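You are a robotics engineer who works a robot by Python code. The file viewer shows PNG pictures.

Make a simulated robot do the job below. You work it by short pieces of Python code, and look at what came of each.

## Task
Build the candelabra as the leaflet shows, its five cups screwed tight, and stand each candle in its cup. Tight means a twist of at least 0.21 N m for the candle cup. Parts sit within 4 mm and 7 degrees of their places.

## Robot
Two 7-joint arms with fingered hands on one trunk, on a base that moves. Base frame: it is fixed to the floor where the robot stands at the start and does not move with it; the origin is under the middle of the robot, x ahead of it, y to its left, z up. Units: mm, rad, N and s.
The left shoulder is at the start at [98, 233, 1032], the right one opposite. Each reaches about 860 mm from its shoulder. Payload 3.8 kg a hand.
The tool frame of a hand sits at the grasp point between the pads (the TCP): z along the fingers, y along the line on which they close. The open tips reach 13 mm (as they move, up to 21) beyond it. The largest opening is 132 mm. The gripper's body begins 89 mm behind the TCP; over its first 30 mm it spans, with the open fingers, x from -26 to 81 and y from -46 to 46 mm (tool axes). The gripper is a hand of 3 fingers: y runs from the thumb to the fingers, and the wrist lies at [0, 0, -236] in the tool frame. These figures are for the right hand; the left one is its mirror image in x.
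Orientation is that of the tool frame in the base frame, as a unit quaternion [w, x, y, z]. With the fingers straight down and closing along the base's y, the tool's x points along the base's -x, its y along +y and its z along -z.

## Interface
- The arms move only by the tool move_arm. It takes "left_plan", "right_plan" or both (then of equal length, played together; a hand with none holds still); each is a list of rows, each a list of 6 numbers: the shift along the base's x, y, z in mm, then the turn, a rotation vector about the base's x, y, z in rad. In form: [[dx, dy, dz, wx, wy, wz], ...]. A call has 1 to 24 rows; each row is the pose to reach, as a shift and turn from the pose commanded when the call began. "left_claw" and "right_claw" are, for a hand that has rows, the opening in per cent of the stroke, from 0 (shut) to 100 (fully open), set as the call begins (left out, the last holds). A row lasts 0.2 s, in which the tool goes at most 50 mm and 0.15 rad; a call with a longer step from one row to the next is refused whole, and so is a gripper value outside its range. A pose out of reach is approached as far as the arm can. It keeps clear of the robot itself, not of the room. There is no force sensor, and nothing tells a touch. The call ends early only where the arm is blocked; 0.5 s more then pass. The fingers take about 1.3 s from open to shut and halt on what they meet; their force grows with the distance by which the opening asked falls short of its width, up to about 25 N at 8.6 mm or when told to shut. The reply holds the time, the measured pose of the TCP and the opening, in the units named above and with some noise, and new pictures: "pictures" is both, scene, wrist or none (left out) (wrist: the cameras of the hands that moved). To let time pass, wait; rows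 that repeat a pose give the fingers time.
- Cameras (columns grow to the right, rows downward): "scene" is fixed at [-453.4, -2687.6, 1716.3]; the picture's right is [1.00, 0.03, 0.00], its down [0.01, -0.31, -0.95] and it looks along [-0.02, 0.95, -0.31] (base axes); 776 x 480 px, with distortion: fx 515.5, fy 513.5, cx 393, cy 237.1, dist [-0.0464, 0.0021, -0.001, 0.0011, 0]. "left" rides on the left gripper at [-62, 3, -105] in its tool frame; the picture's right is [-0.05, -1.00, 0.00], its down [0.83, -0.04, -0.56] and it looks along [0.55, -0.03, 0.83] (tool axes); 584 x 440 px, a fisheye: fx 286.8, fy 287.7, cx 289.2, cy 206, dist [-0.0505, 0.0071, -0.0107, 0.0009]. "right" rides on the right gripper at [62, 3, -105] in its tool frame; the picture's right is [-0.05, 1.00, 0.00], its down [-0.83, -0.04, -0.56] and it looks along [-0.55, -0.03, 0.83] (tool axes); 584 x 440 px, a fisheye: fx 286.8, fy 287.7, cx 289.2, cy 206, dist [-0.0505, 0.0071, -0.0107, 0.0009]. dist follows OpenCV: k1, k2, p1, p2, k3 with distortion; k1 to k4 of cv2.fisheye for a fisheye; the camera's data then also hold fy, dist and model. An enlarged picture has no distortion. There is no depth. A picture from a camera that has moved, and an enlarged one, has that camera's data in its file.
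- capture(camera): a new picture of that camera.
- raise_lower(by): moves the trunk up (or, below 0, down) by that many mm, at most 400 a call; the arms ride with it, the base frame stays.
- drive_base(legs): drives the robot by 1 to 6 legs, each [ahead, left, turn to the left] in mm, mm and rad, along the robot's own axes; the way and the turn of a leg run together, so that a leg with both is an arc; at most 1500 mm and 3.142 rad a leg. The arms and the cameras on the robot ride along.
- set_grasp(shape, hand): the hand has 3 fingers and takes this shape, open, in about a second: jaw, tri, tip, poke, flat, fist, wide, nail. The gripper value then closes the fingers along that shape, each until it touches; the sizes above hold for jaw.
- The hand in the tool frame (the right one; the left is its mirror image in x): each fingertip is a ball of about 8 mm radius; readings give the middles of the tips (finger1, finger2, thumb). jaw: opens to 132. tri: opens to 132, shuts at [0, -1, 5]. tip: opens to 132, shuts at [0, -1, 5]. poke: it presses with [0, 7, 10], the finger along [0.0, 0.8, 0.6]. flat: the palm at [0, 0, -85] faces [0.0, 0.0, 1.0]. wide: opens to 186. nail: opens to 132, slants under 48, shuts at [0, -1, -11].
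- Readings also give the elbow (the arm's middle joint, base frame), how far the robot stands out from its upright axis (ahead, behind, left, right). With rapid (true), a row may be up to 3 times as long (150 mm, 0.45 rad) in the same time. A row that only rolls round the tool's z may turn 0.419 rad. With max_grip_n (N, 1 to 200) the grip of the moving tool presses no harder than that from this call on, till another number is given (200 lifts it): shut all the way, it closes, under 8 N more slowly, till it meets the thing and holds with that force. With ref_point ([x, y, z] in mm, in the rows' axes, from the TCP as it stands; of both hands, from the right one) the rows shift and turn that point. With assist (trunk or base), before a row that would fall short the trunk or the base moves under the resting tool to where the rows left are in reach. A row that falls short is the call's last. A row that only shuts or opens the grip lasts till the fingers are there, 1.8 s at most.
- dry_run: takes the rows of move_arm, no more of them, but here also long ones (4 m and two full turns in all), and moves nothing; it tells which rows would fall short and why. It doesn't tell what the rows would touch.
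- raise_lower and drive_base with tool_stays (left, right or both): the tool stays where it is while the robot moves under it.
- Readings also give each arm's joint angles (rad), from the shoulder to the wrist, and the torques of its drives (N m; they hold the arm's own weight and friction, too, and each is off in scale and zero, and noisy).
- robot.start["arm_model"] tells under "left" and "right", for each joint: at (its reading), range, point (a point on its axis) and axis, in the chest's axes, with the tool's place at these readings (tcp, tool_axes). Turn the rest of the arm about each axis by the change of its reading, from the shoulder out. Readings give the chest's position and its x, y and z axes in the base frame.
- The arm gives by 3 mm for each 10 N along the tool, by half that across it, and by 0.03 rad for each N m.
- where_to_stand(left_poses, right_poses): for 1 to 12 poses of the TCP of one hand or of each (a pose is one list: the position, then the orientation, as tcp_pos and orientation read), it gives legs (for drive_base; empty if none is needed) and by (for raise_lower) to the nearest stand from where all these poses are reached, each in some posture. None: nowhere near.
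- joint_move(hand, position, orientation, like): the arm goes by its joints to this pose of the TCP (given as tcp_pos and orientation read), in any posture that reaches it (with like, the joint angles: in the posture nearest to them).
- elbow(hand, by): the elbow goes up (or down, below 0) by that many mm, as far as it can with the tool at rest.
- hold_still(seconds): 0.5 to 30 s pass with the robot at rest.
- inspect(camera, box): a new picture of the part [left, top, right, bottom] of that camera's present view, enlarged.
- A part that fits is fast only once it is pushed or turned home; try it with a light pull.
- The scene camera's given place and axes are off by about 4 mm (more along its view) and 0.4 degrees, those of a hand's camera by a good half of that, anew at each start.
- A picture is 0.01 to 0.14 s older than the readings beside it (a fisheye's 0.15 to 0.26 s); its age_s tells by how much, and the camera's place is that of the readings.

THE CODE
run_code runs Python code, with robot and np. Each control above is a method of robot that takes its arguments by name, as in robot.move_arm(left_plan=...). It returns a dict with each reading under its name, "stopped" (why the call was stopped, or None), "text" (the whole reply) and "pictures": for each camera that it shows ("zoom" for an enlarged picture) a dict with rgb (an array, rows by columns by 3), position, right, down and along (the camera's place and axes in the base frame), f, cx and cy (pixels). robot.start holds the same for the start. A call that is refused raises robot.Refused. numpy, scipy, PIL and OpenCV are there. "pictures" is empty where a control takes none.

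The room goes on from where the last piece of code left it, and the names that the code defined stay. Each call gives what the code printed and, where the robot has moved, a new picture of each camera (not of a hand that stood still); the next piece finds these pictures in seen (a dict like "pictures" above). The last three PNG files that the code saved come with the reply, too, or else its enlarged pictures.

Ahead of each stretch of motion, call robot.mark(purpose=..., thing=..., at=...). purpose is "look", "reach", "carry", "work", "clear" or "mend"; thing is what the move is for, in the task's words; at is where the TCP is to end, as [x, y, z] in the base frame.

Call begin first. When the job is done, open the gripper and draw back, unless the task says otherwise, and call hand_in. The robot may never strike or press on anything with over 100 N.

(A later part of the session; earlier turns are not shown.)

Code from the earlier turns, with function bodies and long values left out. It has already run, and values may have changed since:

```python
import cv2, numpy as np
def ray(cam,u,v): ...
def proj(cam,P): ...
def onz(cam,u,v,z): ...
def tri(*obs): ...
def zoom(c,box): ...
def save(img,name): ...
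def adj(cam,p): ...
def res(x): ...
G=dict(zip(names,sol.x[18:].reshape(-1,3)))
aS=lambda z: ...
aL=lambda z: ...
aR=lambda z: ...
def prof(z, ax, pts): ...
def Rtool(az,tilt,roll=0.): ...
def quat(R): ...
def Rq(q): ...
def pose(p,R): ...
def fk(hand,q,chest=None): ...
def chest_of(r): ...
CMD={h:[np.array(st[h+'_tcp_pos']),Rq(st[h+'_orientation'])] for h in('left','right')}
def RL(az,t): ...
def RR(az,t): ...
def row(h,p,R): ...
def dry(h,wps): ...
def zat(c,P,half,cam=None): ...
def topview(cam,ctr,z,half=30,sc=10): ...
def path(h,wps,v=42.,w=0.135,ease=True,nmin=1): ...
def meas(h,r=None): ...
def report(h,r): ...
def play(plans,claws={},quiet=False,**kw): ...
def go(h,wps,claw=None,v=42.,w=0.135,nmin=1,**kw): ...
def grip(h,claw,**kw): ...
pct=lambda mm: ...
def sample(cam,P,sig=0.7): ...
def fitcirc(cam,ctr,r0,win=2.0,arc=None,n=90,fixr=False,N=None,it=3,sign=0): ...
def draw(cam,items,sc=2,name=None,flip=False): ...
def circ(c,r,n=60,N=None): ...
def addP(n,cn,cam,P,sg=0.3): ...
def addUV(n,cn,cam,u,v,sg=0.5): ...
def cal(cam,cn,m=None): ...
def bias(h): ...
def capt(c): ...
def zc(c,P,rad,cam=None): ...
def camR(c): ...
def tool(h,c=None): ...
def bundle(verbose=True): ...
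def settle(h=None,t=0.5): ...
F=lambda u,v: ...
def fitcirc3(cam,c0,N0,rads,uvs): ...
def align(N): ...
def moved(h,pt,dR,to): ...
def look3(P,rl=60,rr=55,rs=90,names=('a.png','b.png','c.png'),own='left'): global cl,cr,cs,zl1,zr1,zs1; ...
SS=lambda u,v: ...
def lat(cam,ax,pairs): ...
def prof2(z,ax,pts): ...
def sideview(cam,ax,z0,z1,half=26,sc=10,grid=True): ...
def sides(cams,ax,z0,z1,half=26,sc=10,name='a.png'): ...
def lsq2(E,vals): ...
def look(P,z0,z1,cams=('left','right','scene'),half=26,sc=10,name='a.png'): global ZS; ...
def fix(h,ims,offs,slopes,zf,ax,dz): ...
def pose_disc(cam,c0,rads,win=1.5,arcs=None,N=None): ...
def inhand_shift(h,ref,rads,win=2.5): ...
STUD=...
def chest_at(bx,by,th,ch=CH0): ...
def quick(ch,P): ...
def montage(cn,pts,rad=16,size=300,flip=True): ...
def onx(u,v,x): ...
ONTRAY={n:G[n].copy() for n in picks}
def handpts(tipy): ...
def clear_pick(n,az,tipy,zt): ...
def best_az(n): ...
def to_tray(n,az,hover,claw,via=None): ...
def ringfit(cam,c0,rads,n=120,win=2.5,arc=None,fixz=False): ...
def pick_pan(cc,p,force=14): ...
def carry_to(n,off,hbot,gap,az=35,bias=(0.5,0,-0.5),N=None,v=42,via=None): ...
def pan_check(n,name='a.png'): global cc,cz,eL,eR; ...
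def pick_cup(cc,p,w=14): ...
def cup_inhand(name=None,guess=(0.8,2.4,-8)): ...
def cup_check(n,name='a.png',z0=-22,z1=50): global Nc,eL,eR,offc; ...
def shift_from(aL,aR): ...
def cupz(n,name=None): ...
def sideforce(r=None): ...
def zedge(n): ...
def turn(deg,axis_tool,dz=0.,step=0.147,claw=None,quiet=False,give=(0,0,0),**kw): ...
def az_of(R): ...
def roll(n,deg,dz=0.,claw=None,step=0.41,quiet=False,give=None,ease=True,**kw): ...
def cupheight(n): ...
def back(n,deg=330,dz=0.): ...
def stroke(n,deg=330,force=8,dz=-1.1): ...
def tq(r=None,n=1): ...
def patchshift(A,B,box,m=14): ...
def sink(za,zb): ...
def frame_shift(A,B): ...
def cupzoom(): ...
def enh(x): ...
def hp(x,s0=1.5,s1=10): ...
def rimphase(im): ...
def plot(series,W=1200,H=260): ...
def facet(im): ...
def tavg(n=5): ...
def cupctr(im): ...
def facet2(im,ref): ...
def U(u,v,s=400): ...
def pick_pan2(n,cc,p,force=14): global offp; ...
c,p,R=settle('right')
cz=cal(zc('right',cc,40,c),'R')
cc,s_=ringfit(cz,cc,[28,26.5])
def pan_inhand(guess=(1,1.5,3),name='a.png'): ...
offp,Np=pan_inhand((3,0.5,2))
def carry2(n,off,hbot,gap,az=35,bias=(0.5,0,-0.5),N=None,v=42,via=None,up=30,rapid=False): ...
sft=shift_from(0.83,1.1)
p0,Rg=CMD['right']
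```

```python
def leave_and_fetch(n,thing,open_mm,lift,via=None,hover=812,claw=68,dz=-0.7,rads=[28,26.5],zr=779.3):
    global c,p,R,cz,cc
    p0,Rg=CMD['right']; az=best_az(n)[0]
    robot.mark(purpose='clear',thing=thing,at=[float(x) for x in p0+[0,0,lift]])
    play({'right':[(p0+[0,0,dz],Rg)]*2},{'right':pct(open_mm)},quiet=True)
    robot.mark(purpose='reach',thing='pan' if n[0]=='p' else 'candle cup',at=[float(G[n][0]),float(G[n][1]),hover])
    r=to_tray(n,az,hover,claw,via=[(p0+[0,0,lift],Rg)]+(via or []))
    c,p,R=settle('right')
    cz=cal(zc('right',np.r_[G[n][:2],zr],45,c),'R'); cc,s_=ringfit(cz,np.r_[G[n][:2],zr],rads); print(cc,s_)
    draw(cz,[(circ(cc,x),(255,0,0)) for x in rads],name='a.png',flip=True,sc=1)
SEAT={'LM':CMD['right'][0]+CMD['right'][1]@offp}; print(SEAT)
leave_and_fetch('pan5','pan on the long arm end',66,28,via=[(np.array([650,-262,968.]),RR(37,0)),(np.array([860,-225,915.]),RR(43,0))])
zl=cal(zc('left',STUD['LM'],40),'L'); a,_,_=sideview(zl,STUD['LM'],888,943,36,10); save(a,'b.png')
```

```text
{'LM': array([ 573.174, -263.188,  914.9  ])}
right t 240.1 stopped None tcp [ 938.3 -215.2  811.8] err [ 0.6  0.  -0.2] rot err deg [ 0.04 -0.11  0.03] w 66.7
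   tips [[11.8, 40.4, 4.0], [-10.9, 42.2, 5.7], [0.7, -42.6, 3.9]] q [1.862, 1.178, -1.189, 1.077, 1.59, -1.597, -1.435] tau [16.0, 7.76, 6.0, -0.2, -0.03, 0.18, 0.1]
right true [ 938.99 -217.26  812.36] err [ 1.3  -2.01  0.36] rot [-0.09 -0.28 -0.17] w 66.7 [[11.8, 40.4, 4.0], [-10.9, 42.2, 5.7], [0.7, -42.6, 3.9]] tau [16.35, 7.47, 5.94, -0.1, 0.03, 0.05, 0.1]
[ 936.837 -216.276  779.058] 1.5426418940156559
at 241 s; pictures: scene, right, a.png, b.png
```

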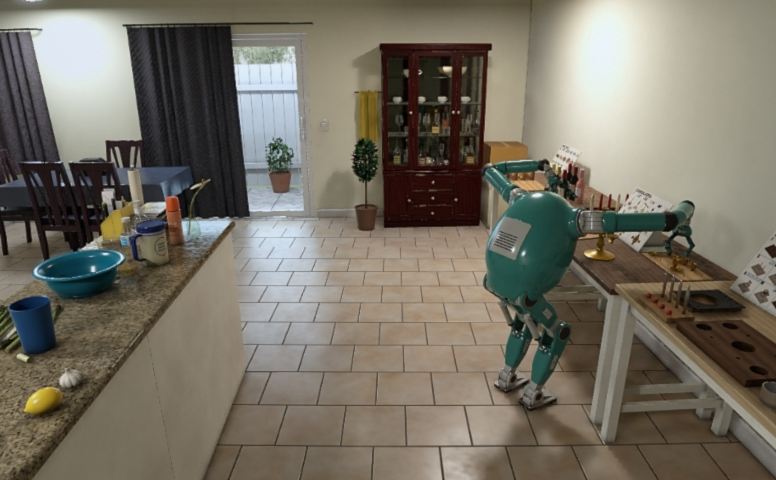

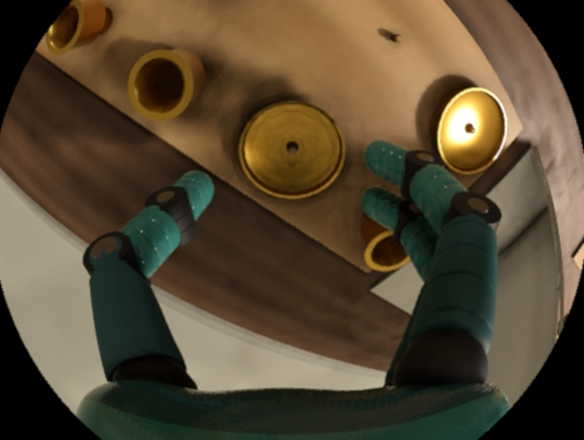

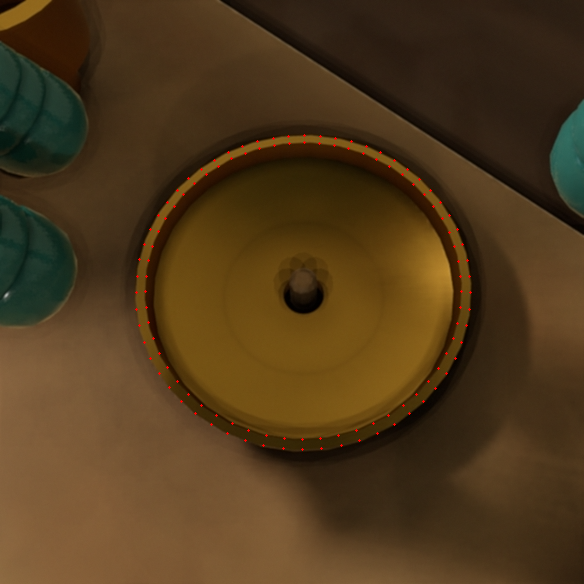

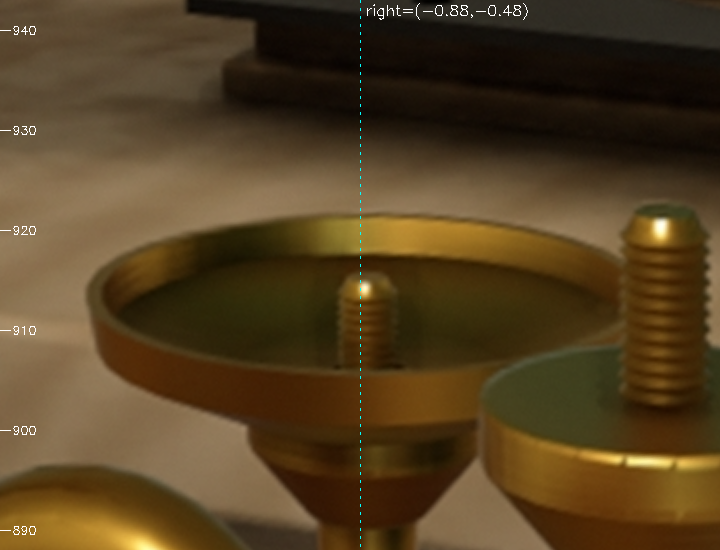

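```python
def pick_pan3(n,cc,p,to):
    global offp,Np
    Rg=CMD['right'][1]; e=p-CMD['right'][0]
    tgt=np.array([cc[0],cc[1],cc[2]+3.0])-Rg@np.array([0,0.4,0])-0.5*e
    go('right',[(tgt,Rg)],v=13)
    r=grip('right',0,max_grip_n=14)
    if r['right_width']<40 or r['right_width']>56: print('check grip'); return False
    robot.mark(purpose='carry',thing='pan',at=[float(x) for x in STUD[to]+[0,0,3]])
    go('right',[(CMD['right'][0]+[0,0,22],Rg)],v=11)
    settle(); offp,Np=pan_inhand(); del ONTRAY[n]; return True
pick_pan3('pan5',cc,p,'SF')
```

```text
right t 241.6 stopped None tcp [ 936.5 -215.2  782.1] err [0.  0.4 0.2] rot err deg [-0.02 -0.26 -0.18] w 66.7
   tips [[11.8, 40.4, 4.0], [-10.9, 42.2, 5.7], [0.7, -42.6, 3.9]] q [1.806, 1.171, -1.187, 1.094, 1.576, -1.546, -1.424] tau [16.25, 7.92, 6.19, -0.07, 0.07, 0.09, 0.06]
right t 242.9 stopped None tcp [ 936.5 -214.9  782.1] err [0.  0.7 0.2] rot err deg [ 0.04 -0.11 -0.18] w 48.9
   tips [[11.4, 31.4, 4.9], [-11.5, 31.6, 4.8], [-0.3, -33.9, 3.8]] q [1.806, 1.171, -1.187, 1.094, 1.578, -1.545, -1.424] tau [15.7, 6.88, 5.71, -0.17, -0.17, 0.2, 0.14]
right t 244.0 stopped None tcp [ 935.5 -215.6  802.9] err [-1. -0. -1.] rot err deg [ 0.09 -0.21 -0.18] w 46.1
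   tips [[11.4, 31.4, 4.9], [-11.5, 31.6, 4.8], [1.0, -31.2, 4.0]] q [1.838, 1.178, -1.173, 1.094, 1.58, -1.587, -1.424] tau [17.1, 6.81, 6.02, -0.34, -0.04, -0.01, 0.11]
in hand [-2.16  0.8   4.02] axis [-0.01  -0.003 -1.   ] e 0.12
at 245 s; pictures: scene, right, a.png
```

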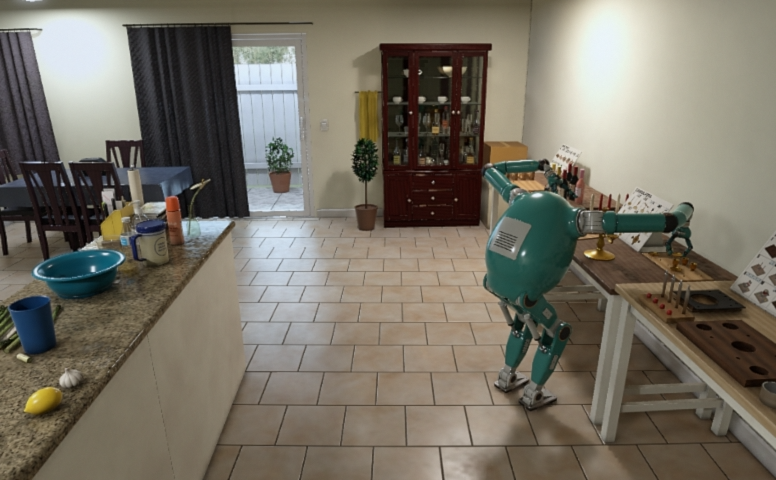

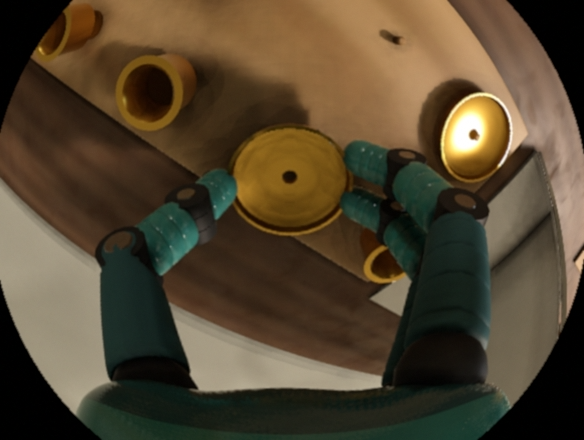

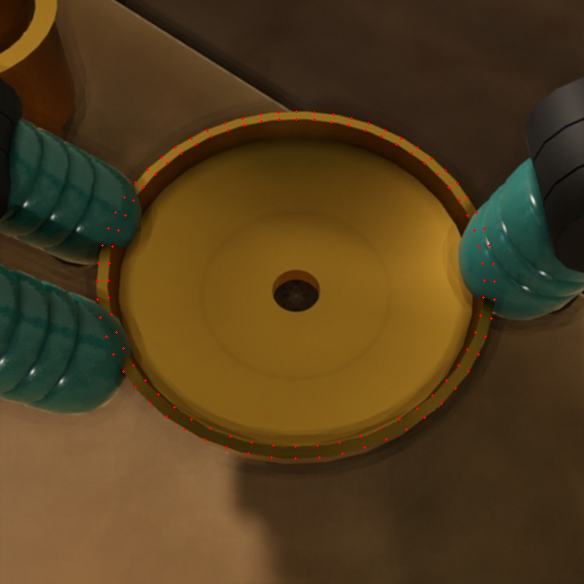

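```python
r=carry2('SF',offp,11,4,bias=(0,-0.5,-0.5))
settle('right'); pan_check('SF')
```

```text
right t 248.2 stopped None tcp [ 658.7 -136.8  985.3] err [ 1.1  0.4 -0. ] rot err deg [ 0.07  0.14 -0.09] w 46.2
   tips [[11.4, 31.4, 4.9], [-11.5, 31.6, 4.8], [1.0, -31.2, 4.0]] q [2.388, 1.213, -1.3, 1.878, 2.018, -1.738, -0.344] tau [12.94, 2.84, 6.12, -2.09, -0.04, 0.16, 0.0]
right true [ 658.27 -136.16  985.52] err [0.68 1.04 0.2 ] rot [-0.13  0.22  0.02] w 46.2 [[11.4, 31.4, 4.9], [-11.5, 31.6, 4.8], [1.0, -31.2, 4.0]] tau [13.55, 2.36, 6.18, -2.36, 0.06, 0.07, 0.09]
eL [-0.671 -0.742] 12 px/mm; eR [ 0.533 -0.846] 18.5 px/mm pan-stud by own camera [ 1.06  1.91 15.13] in hand [-2.71  0.89  4.58]
at 249 s; pictures: scene, right, a.png
```

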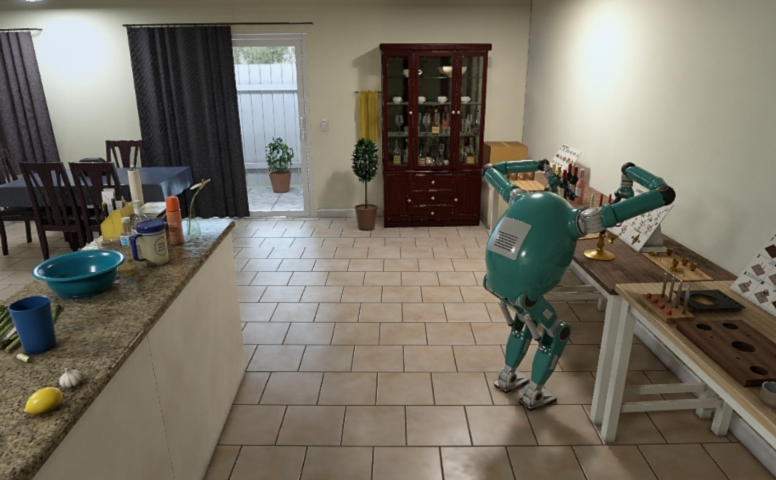

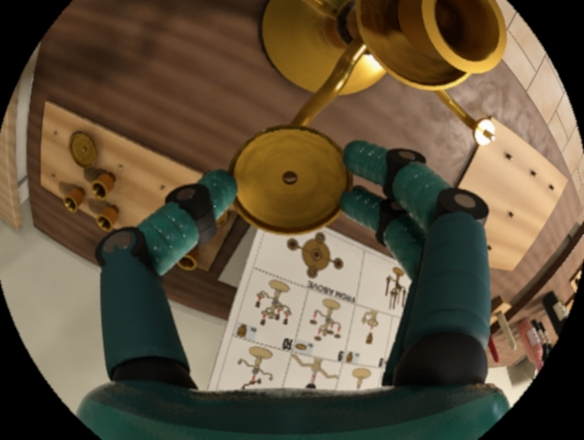

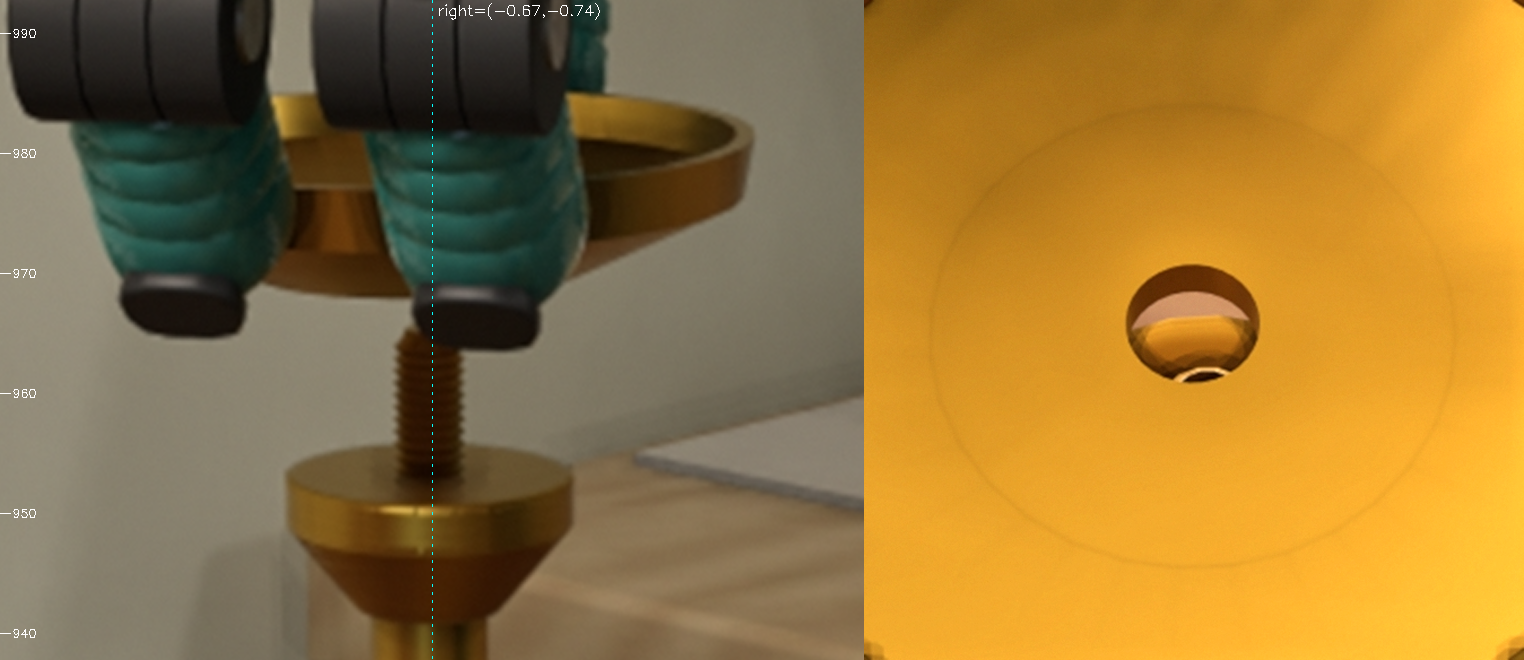

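```python
def pan_down(n,aL,aR,dz=16.3):
    sft=shift_from(aL,aR); print(sft)
    p0,Rg=CMD['right']
    r=play({'right':[(p0+sft+[0,0,-z],Rg) for z in (1,3.5,7,12,dz)]})
    settle('right'); pan_check(n); print(sideforce())
pan_down('SF',-1.0,-0.6)
```

```text
[-0.417 -0.971  0.   ]
right t 249.9 stopped None tcp [ 657.  -138.3  969. ] err [-0.2 -0.1 -0. ] rot err deg [ 0.04  0.25 -0.09] w 46.2
   tips [[11.4, 31.4, 4.9], [-11.5, 31.6, 4.8], [1.0, -31.2, 4.0]] q [2.356, 1.223, -1.304, 1.916, 1.995, -1.709, -0.335] tau [13.05, 2.92, 6.14, -2.08, -0.02, 0.13, 0.09]
right true [ 657.57 -138.81  969.35] err [ 0.4  -0.64  0.33] rot [-0.11  0.09 -0.08] w 46.2 [[11.4, 31.4, 4.9], [-11.5, 31.6, 4.8], [1.0, -31.2, 4.0]] tau [13.61, 2.38, 6.33, -2.24, 0.05, 0.1, 0.07]
eL [-0.671 -0.742] 12 px/mm; eR [ 0.531 -0.847] 18.5 px/mm pan-stud by own camera [ 0.35 -0.76 -0.93] in hand [-2.68  0.89  4.48]
(array([-0.022,  0.078,  0.   ]), np.float64(0.0))
at 250 s; pictures: scene, right, a.png
```

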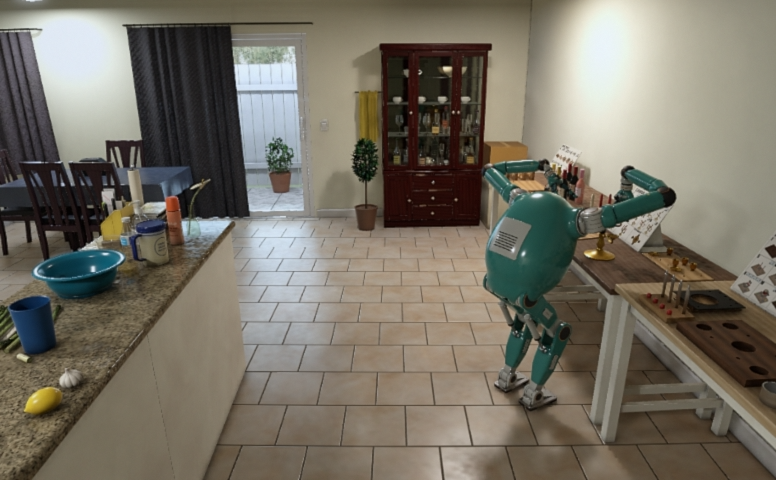

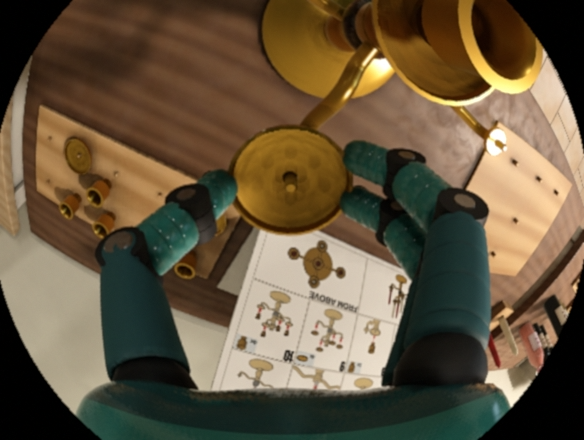

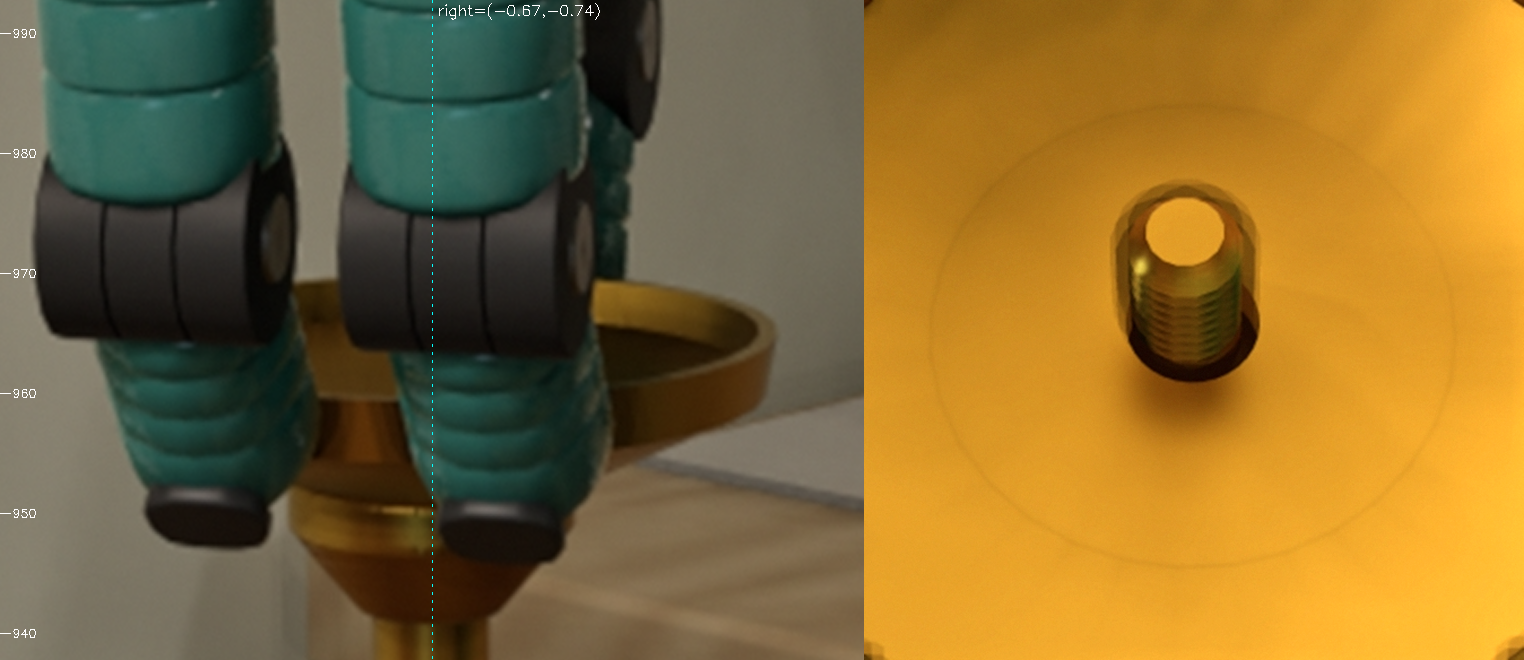

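```python
SEAT['SF']=CMD['right'][0]+CMD['right'][1]@np.array([-2.68,0.89,4.48]); print(SEAT)
leave_and_fetch('pan1','pan on the short arm end',66,28,via=[(np.array([720,-165,1002.]),RR(50,0)),(np.array([800,-165,940.]),RR(60,0))])
zl=cal(zc('left',STUD['SF'],40),'L'); a,_,_=sideview(zl,STUD['SF'],938,993,36,10); save(a,'b.png')
```

```text
{'LM': array([ 573.174, -263.188,  914.9  ]), 'SF': array([ 658.859, -135.9  ,  964.542])}
right t 254.2 stopped None tcp [ 849.1 -147.7  809.2] err [-0.9 -0.3 -2.8] rot err deg [0.1  0.06 0.26] w 67.4
   tips [[12.3, 41.9, 5.9], [-12.1, 41.7, 4.2], [-0.3, -42.3, 4.2]] q [1.983, 1.173, -1.381, 1.408, 1.689, -1.503, -1.353] tau [16.21, 6.05, 6.39, -0.66, -0.03, 0.18, 0.12]
right true [ 849.12 -150.33  809.76] err [-0.89 -2.91 -2.24] rot [ 0.04 -0.03  0.37] w 67.4 [[12.3, 41.9, 5.9], [-12.1, 41.7, 4.2], [-0.3, -42.3, 4.2]] tau [16.65, 6.18, 6.42, -0.56, 0.07, 0.01, 0.08]
[ 849.61  -147.673  779.567] 1.5436113172490111
at 255 s; pictures: scene, right, a.png, b.png
```

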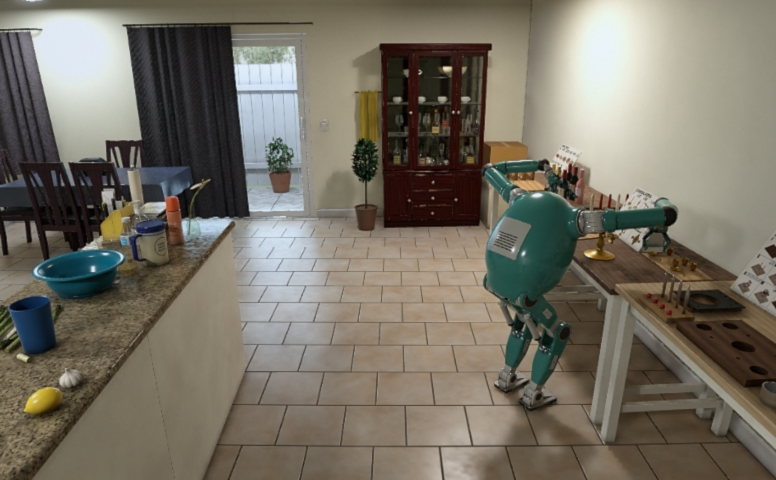

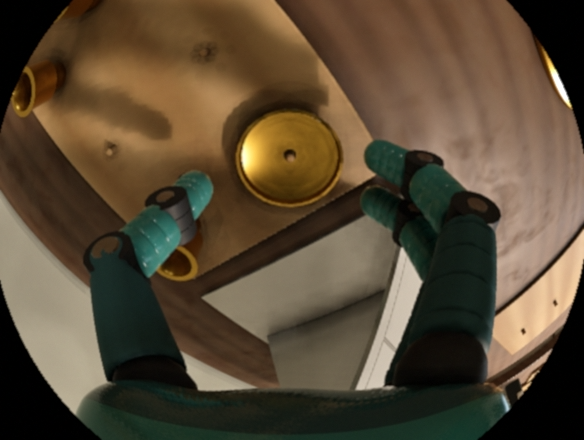

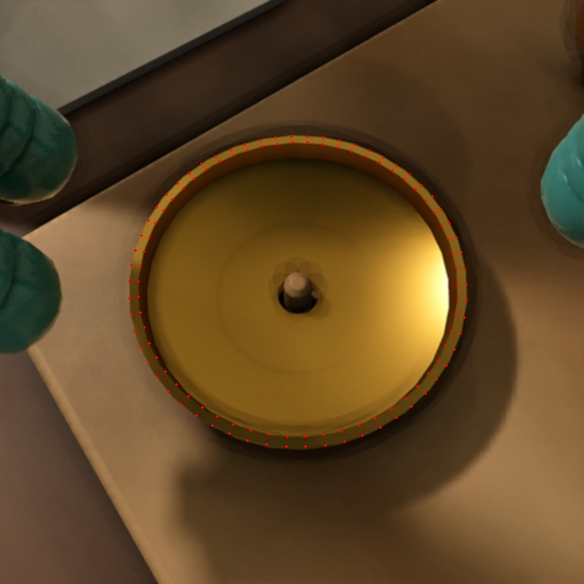

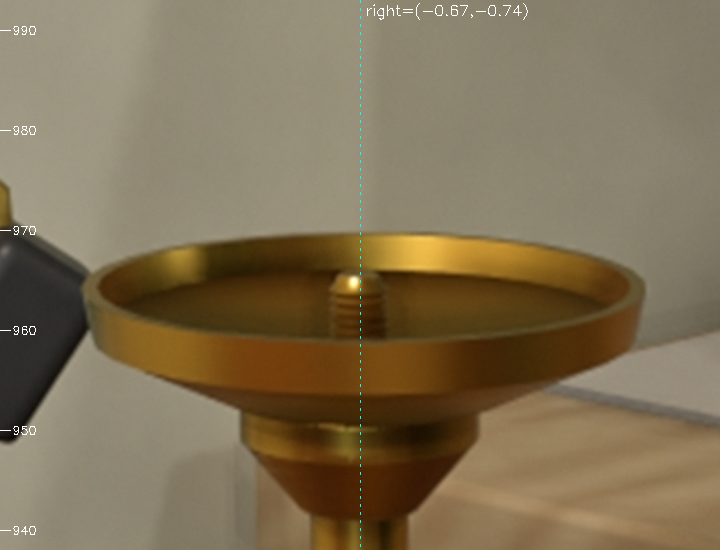

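```python
ok=pick_pan3('pan1',cc,p,'LP')
if ok and abs(offp[0])<5 and 1<offp[2]<5.5 and Np[2]<-0.997:
    via=[(np.array([790,-155,935.]),RR(58,0)),(np.array([715,-75,995.]),RR(48,0)),(np.array([665,-25,990.]),RR(40,0))]
    r=carry2('LP',offp,11,4,bias=(0,0,-0.5),via=via)
    settle('right'); pan_check('LP','b.png')
```

```text
right t 256.0 stopped None tcp [ 850.  -145.4  781.9] err [-0.4  1.  -1.8] rot err deg [0.1  0.06 0.26] w 67.4
   tips [[12.3, 41.9, 5.9], [-12.1, 41.7, 4.2], [-0.3, -42.3, 4.2]] q [1.939, 1.152, -1.384, 1.395, 1.665, -1.461, -1.354] tau [16.08, 6.33, 6.42, -0.59, -0.04, 0.15, 0.11]
right t 257.5 stopped None tcp [ 850.1 -145.6  782.1] err [-0.3  0.8 -1.6] rot err deg [0.1  0.06 0.26] w 45.6
   tips [[11.7, 32.2, 5.0], [-12.7, 29.8, 5.4], [-0.3, -30.6, 4.3]] q [1.939, 1.154, -1.384, 1.396, 1.665, -1.461, -1.354] tau [15.98, 5.78, 6.69, -0.5, 0.01, 0.08, 0.05]
right t 258.6 stopped None tcp [ 851.1 -145.8  805.9] err [0.7 0.6 0.2] rot err deg [0.1  0.06 0.26] w 45.6
   tips [[12.8, 31.2, 5.3], [-12.7, 29.8, 5.4], [-0.3, -30.6, 4.3]] q [2.009, 1.168, -1.412, 1.393, 1.703, -1.491, -1.36] tau [15.94, 5.45, 6.52, -1.02, -0.03, 0.09, 0.1]
in hand [0.63 0.92 3.6 ] axis [ 0.014  0.01  -1.   ] e 0.11
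right t 262.8 stopped None tcp [565.3  -3.6 934.4] err [ 1.  -0.4 -0.7] rot err deg [-0.14  0.07  0.28] w 45.6
   tips [[12.8, 31.2, 5.3], [-12.7, 29.8, 5.4], [-0.3, -30.6, 4.3]] q [2.384, 0.745, -1.347, 1.689, 1.916, -1.62, -0.113] tau [15.66, 4.17, 6.42, -1.75, 0.01, 0.14, 0.06]
right true [564.37  -3.96 935.3 ] err [ 0.02 -0.77  0.2 ] rot [-0.35 -0.    0.22] w 45.6 [[12.8, 31.2, 5.3], [-12.7, 29.8, 5.4], [-0.3, -30.6, 4.3]] tau [16.24, 4.59, 6.77, -2.03, 0.06, 0.04, 0.07]
eL [-0.566 -0.824] 12 px/mm; eR [ 0.536 -0.844] 18.9 px/mm pan-stud by own camera [-0.02 -0.84 16.04] in hand [0.69 0.91 3.26]
at 263 s; pictures: scene, right, a.png, b.png
```

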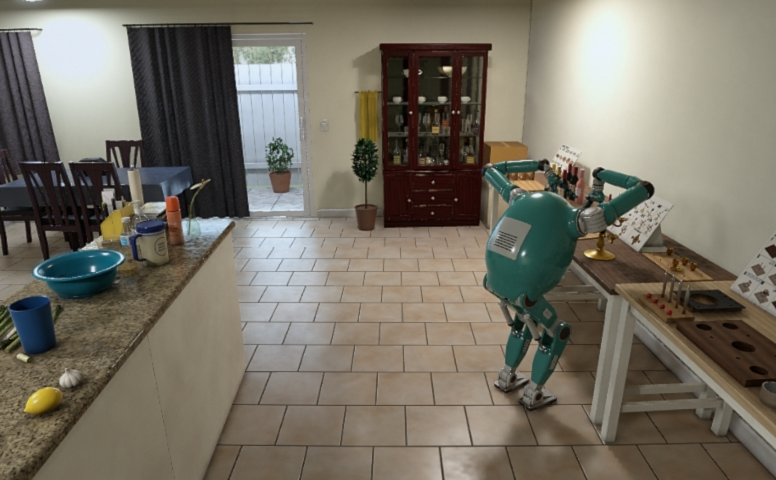

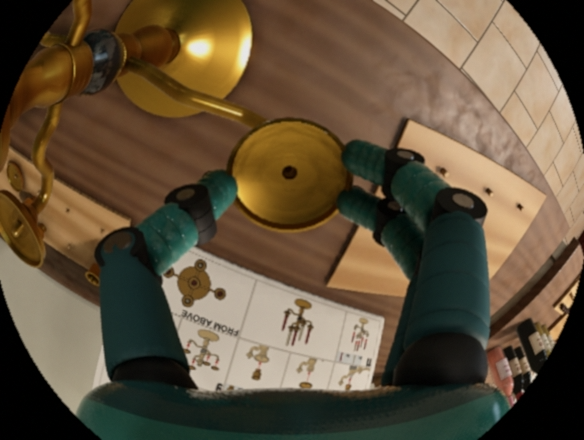

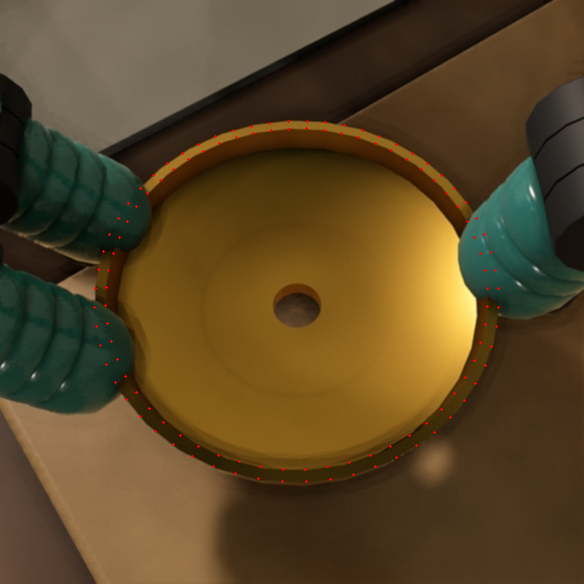

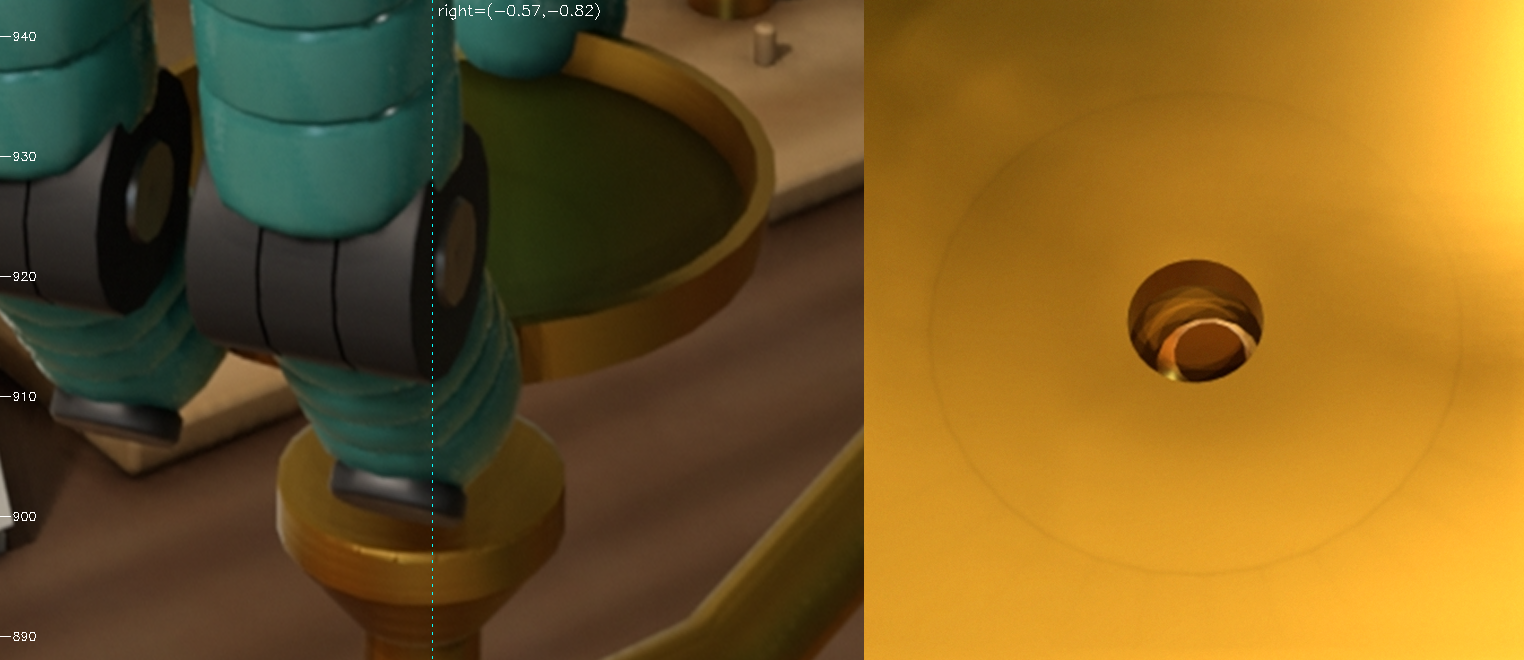

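```python
pan_down('LP',1.0,-0.6,dz=16.8)
```

```text
[1.456 0.213 0.   ]
right t 264.6 stopped None tcp [566.3  -2.6 917.5] err [ 0.5  0.4 -0.8] rot err deg [-0.14  0.07  0.28] w 45.6
   tips [[12.8, 31.2, 5.3], [-12.7, 29.8, 5.4], [-0.3, -30.6, 4.3]] q [2.372, 0.747, -1.377, 1.709, 1.902, -1.581, -0.11] tau [15.27, 3.68, 6.39, -1.45, 0.02, 0.14, 0.09]
right true [564.76  -3.99 918.34] err [-1.05 -1.01  0.03] rot [-0.21  0.05  0.25] w 45.5 [[12.8, 31.2, 5.3], [-12.7, 29.8, 5.4], [-0.3, -30.6, 4.3]] tau [15.45, 4.21, 6.16, -1.96, 0.04, 0.1, 0.07]
eL [-0.566 -0.825] 12 px/mm; eR [ 0.536 -0.844] 18.9 px/mm pan-stud by own camera [ 0.43 -0.84 -0.96] in hand [0.63 0.88 3.3 ]
(array([-0.075,  0.051,  0.   ]), np.float64(0.0))
at 265 s; pictures: scene, right, a.png
```

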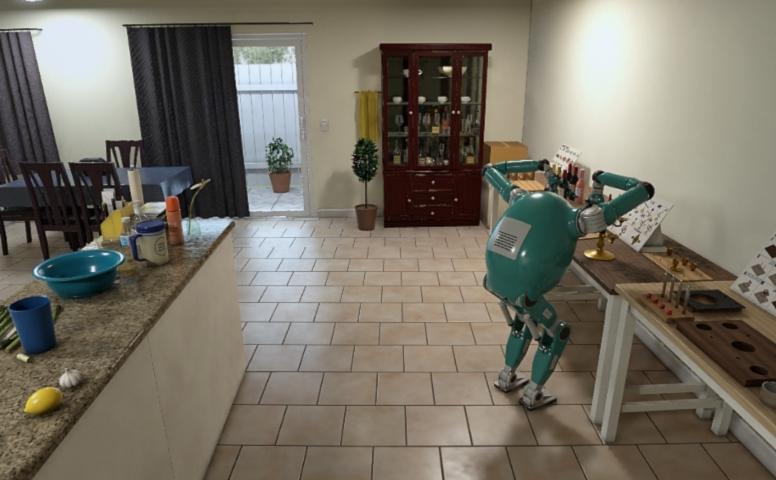

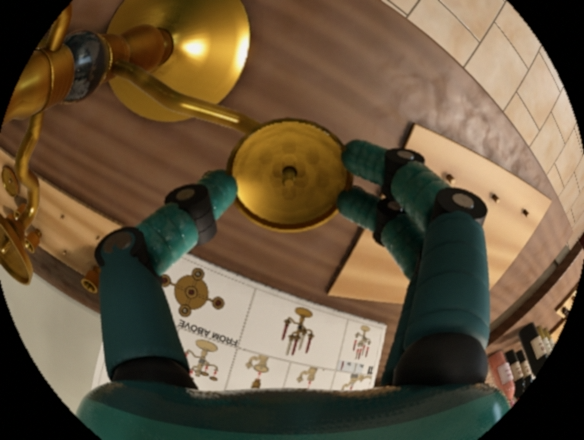

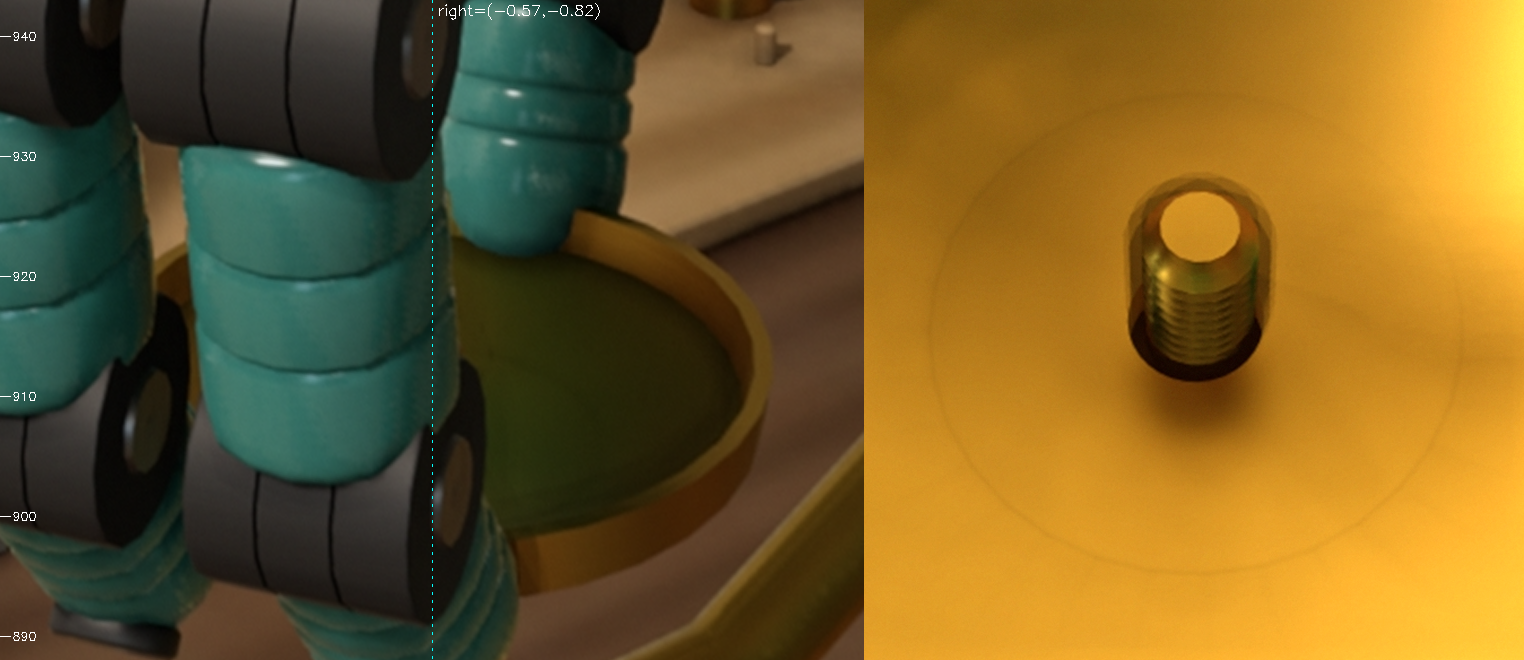

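```python
SEAT['LP']=CMD['right'][0]+CMD['right'][1]@np.array([0.63,0.88,3.3]); print(SEAT)
leave_and_fetch('pan3','pan on the long arm end',66,28,via=[(np.array([655,-15,992.]),RR(36,0)),(np.array([740,-110,1000.]),RR(38,0)),(np.array([825,-300,925.]),RR(40,0))])
zl=cal(zc('left',STUD['LP'],40),'L'); a,_,_=sideview(zl,STUD['LP'],880,943,36,10); save(a,'b.png')
```

```text
{'LM': array([ 573.174, -263.188,  914.9  ]), 'SF': array([ 658.859, -135.9  ,  964.542]), 'LP': array([564.783,  -2.619, 915.003])}
right t 270.2 stopped None tcp [ 859.8 -363.9  811.5] err [-2.  -1.1 -0.5] rot err deg [-0.03  0.11  0.38] w 67.5
   tips [[11.9, 41.3, 5.0], [-12.2, 41.4, 5.0], [-0.4, -42.8, 3.7]] q [1.958, 1.745, -1.524, 1.709, 1.787, -1.386, -1.211] tau [9.21, 4.56, 6.86, -1.49, -0.05, 0.13, 0.11]
right true [ 859.86 -363.88  811.92] err [-1.91 -1.04 -0.08] rot [-0.12  0.12  0.18] w 67.5 [[11.9, 41.3, 5.0], [-12.2, 41.4, 5.0], [-0.4, -42.8, 3.7]] tau [9.3, 5.48, 6.65, -1.2, 0.06, 0.05, 0.09]
[ 860.473 -362.985  779.306] 1.3955722748525343
at 271 s; pictures: scene, right, a.png, b.png
```

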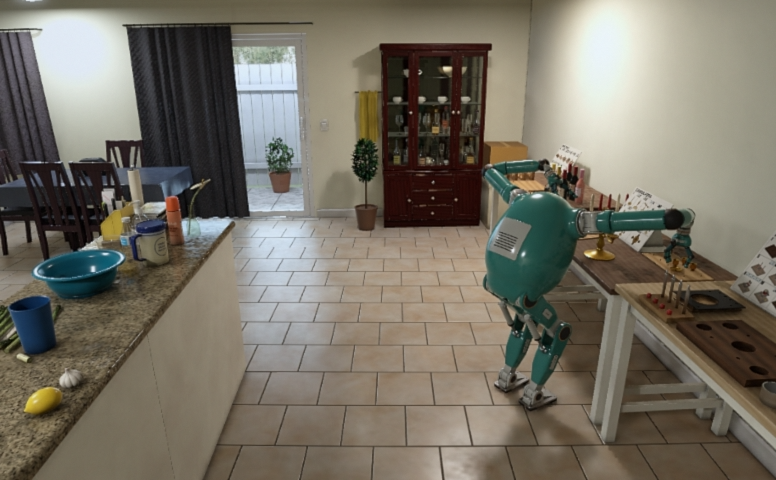

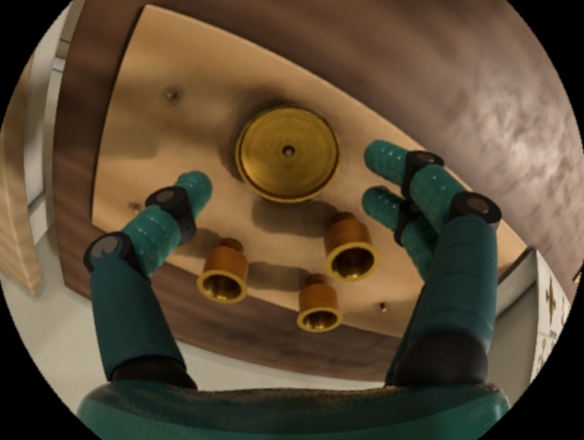

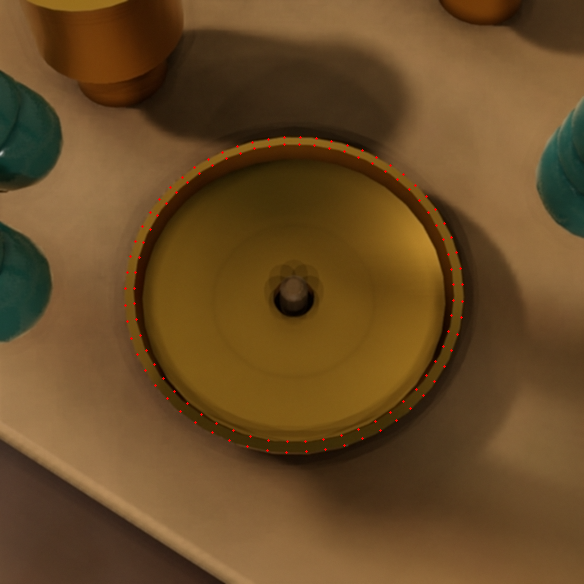

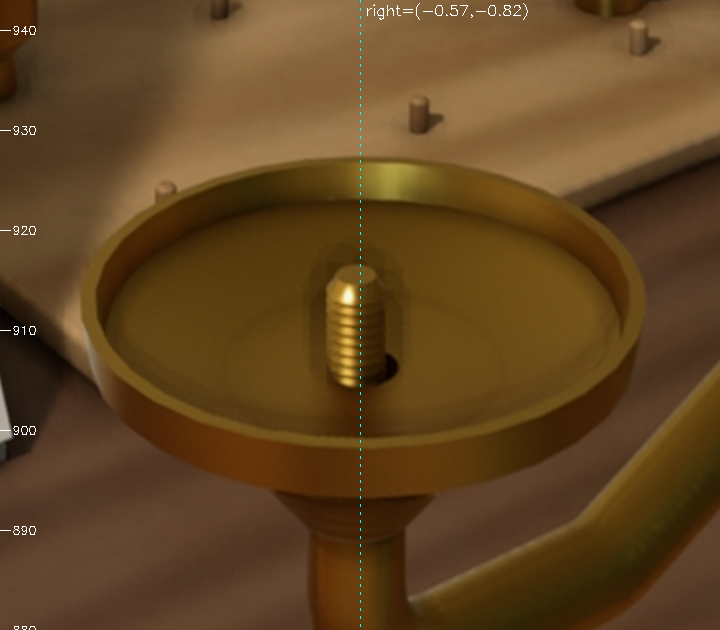

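```python
ok=pick_pan3('pan3',cc,p,'SN')
if ok and abs(offp[0])<5 and 1<offp[2]<5.5 and Np[2]<-0.997:
    via=[(np.array([760,-335,950.]),RR(39,0)),(np.array([610,-285,1005.]),RR(37,0)),(np.array([530,-240,1020.]),RR(35,0))]
    r=carry2('SN',offp,11,4,bias=(0,0,-0.5),via=via)
    settle('right'); pan_check('SN','b.png')
```

```text
right t 272.0 stopped None tcp [ 861.8 -362.6  781.9] err [ 0.1  0.2 -0.4] rot err deg [-0.03  0.11  0.38] w 67.5
   tips [[11.9, 41.3, 5.0], [-12.2, 41.4, 5.0], [-0.4, -42.8, 3.7]] q [1.899, 1.724, -1.538, 1.705, 1.768, -1.312, -1.208] tau [9.59, 6.14, 6.27, -1.01, 0.06, 0.11, 0.06]
right t 273.1 stopped None tcp [ 860.7 -362.9  782.4] err [-1.  -0.1  0.1] rot err deg [0.11 0.03 0.38] w 50.1
   tips [[11.5, 34.1, 4.3], [-12.0, 32.2, 4.9], [0.6, -33.4, 3.9]] q [1.901, 1.724, -1.538, 1.707, 1.768, -1.314, -1.206] tau [8.78, 5.16, 5.73, -1.36, -0.03, 0.02, 0.02]
right t 274.1 stopped None tcp [ 861.5 -362.3  804. ] err [-0.2  0.5 -0.3] rot err deg [0.11 0.03 0.38] w 46.9
   tips [[11.9, 32.1, 5.6], [-11.4, 30.3, 4.3], [-0.2, -32.1, 3.9]] q [1.927, 1.737, -1.508, 1.702, 1.78, -1.37, -1.211] tau [9.9, 5.51, 6.66, -1.01, 0.02, 0.0, 0.12]
in hand [-1.7  -0.34  3.79] axis [ 0.036 -0.009 -0.999] e 0.38
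right t 279.0 stopped None tcp [ 476.  -130.9  984.2] err [-0.5  1.2 -1.1] rot err deg [0.22 0.07 0.17] w 46.6
   tips [[12.4, 30.8, 5.0], [-11.4, 30.3, 4.3], [-0.2, -32.1, 3.9]] q [2.574, 0.969, -1.255, 2.18, 2.192, -1.56, 0.215] tau [11.52, 2.42, 5.33, -3.19, 0.01, 0.13, 0.09]
right true [ 476.55 -131.05  984.8 ] err [ 0.03  1.05 -0.48] rot [-0.05 -0.04  0.19] w 46.6 [[12.4, 30.8, 5.0], [-11.4, 30.3, 4.3], [-0.2, -32.1, 3.9]] tau [12.07, 3.06, 5.39, -3.32, 0.05, 0.08, 0.1]
eL [-0.907 -0.422] 12 px/mm; eR [ 0.535 -0.845] 19.0 px/mm pan-stud by own camera [-0.05  0.6  17.41] in hand [-1.38 -0.66  1.39]
at 280 s; pictures: scene, right, a.png, b.png
```

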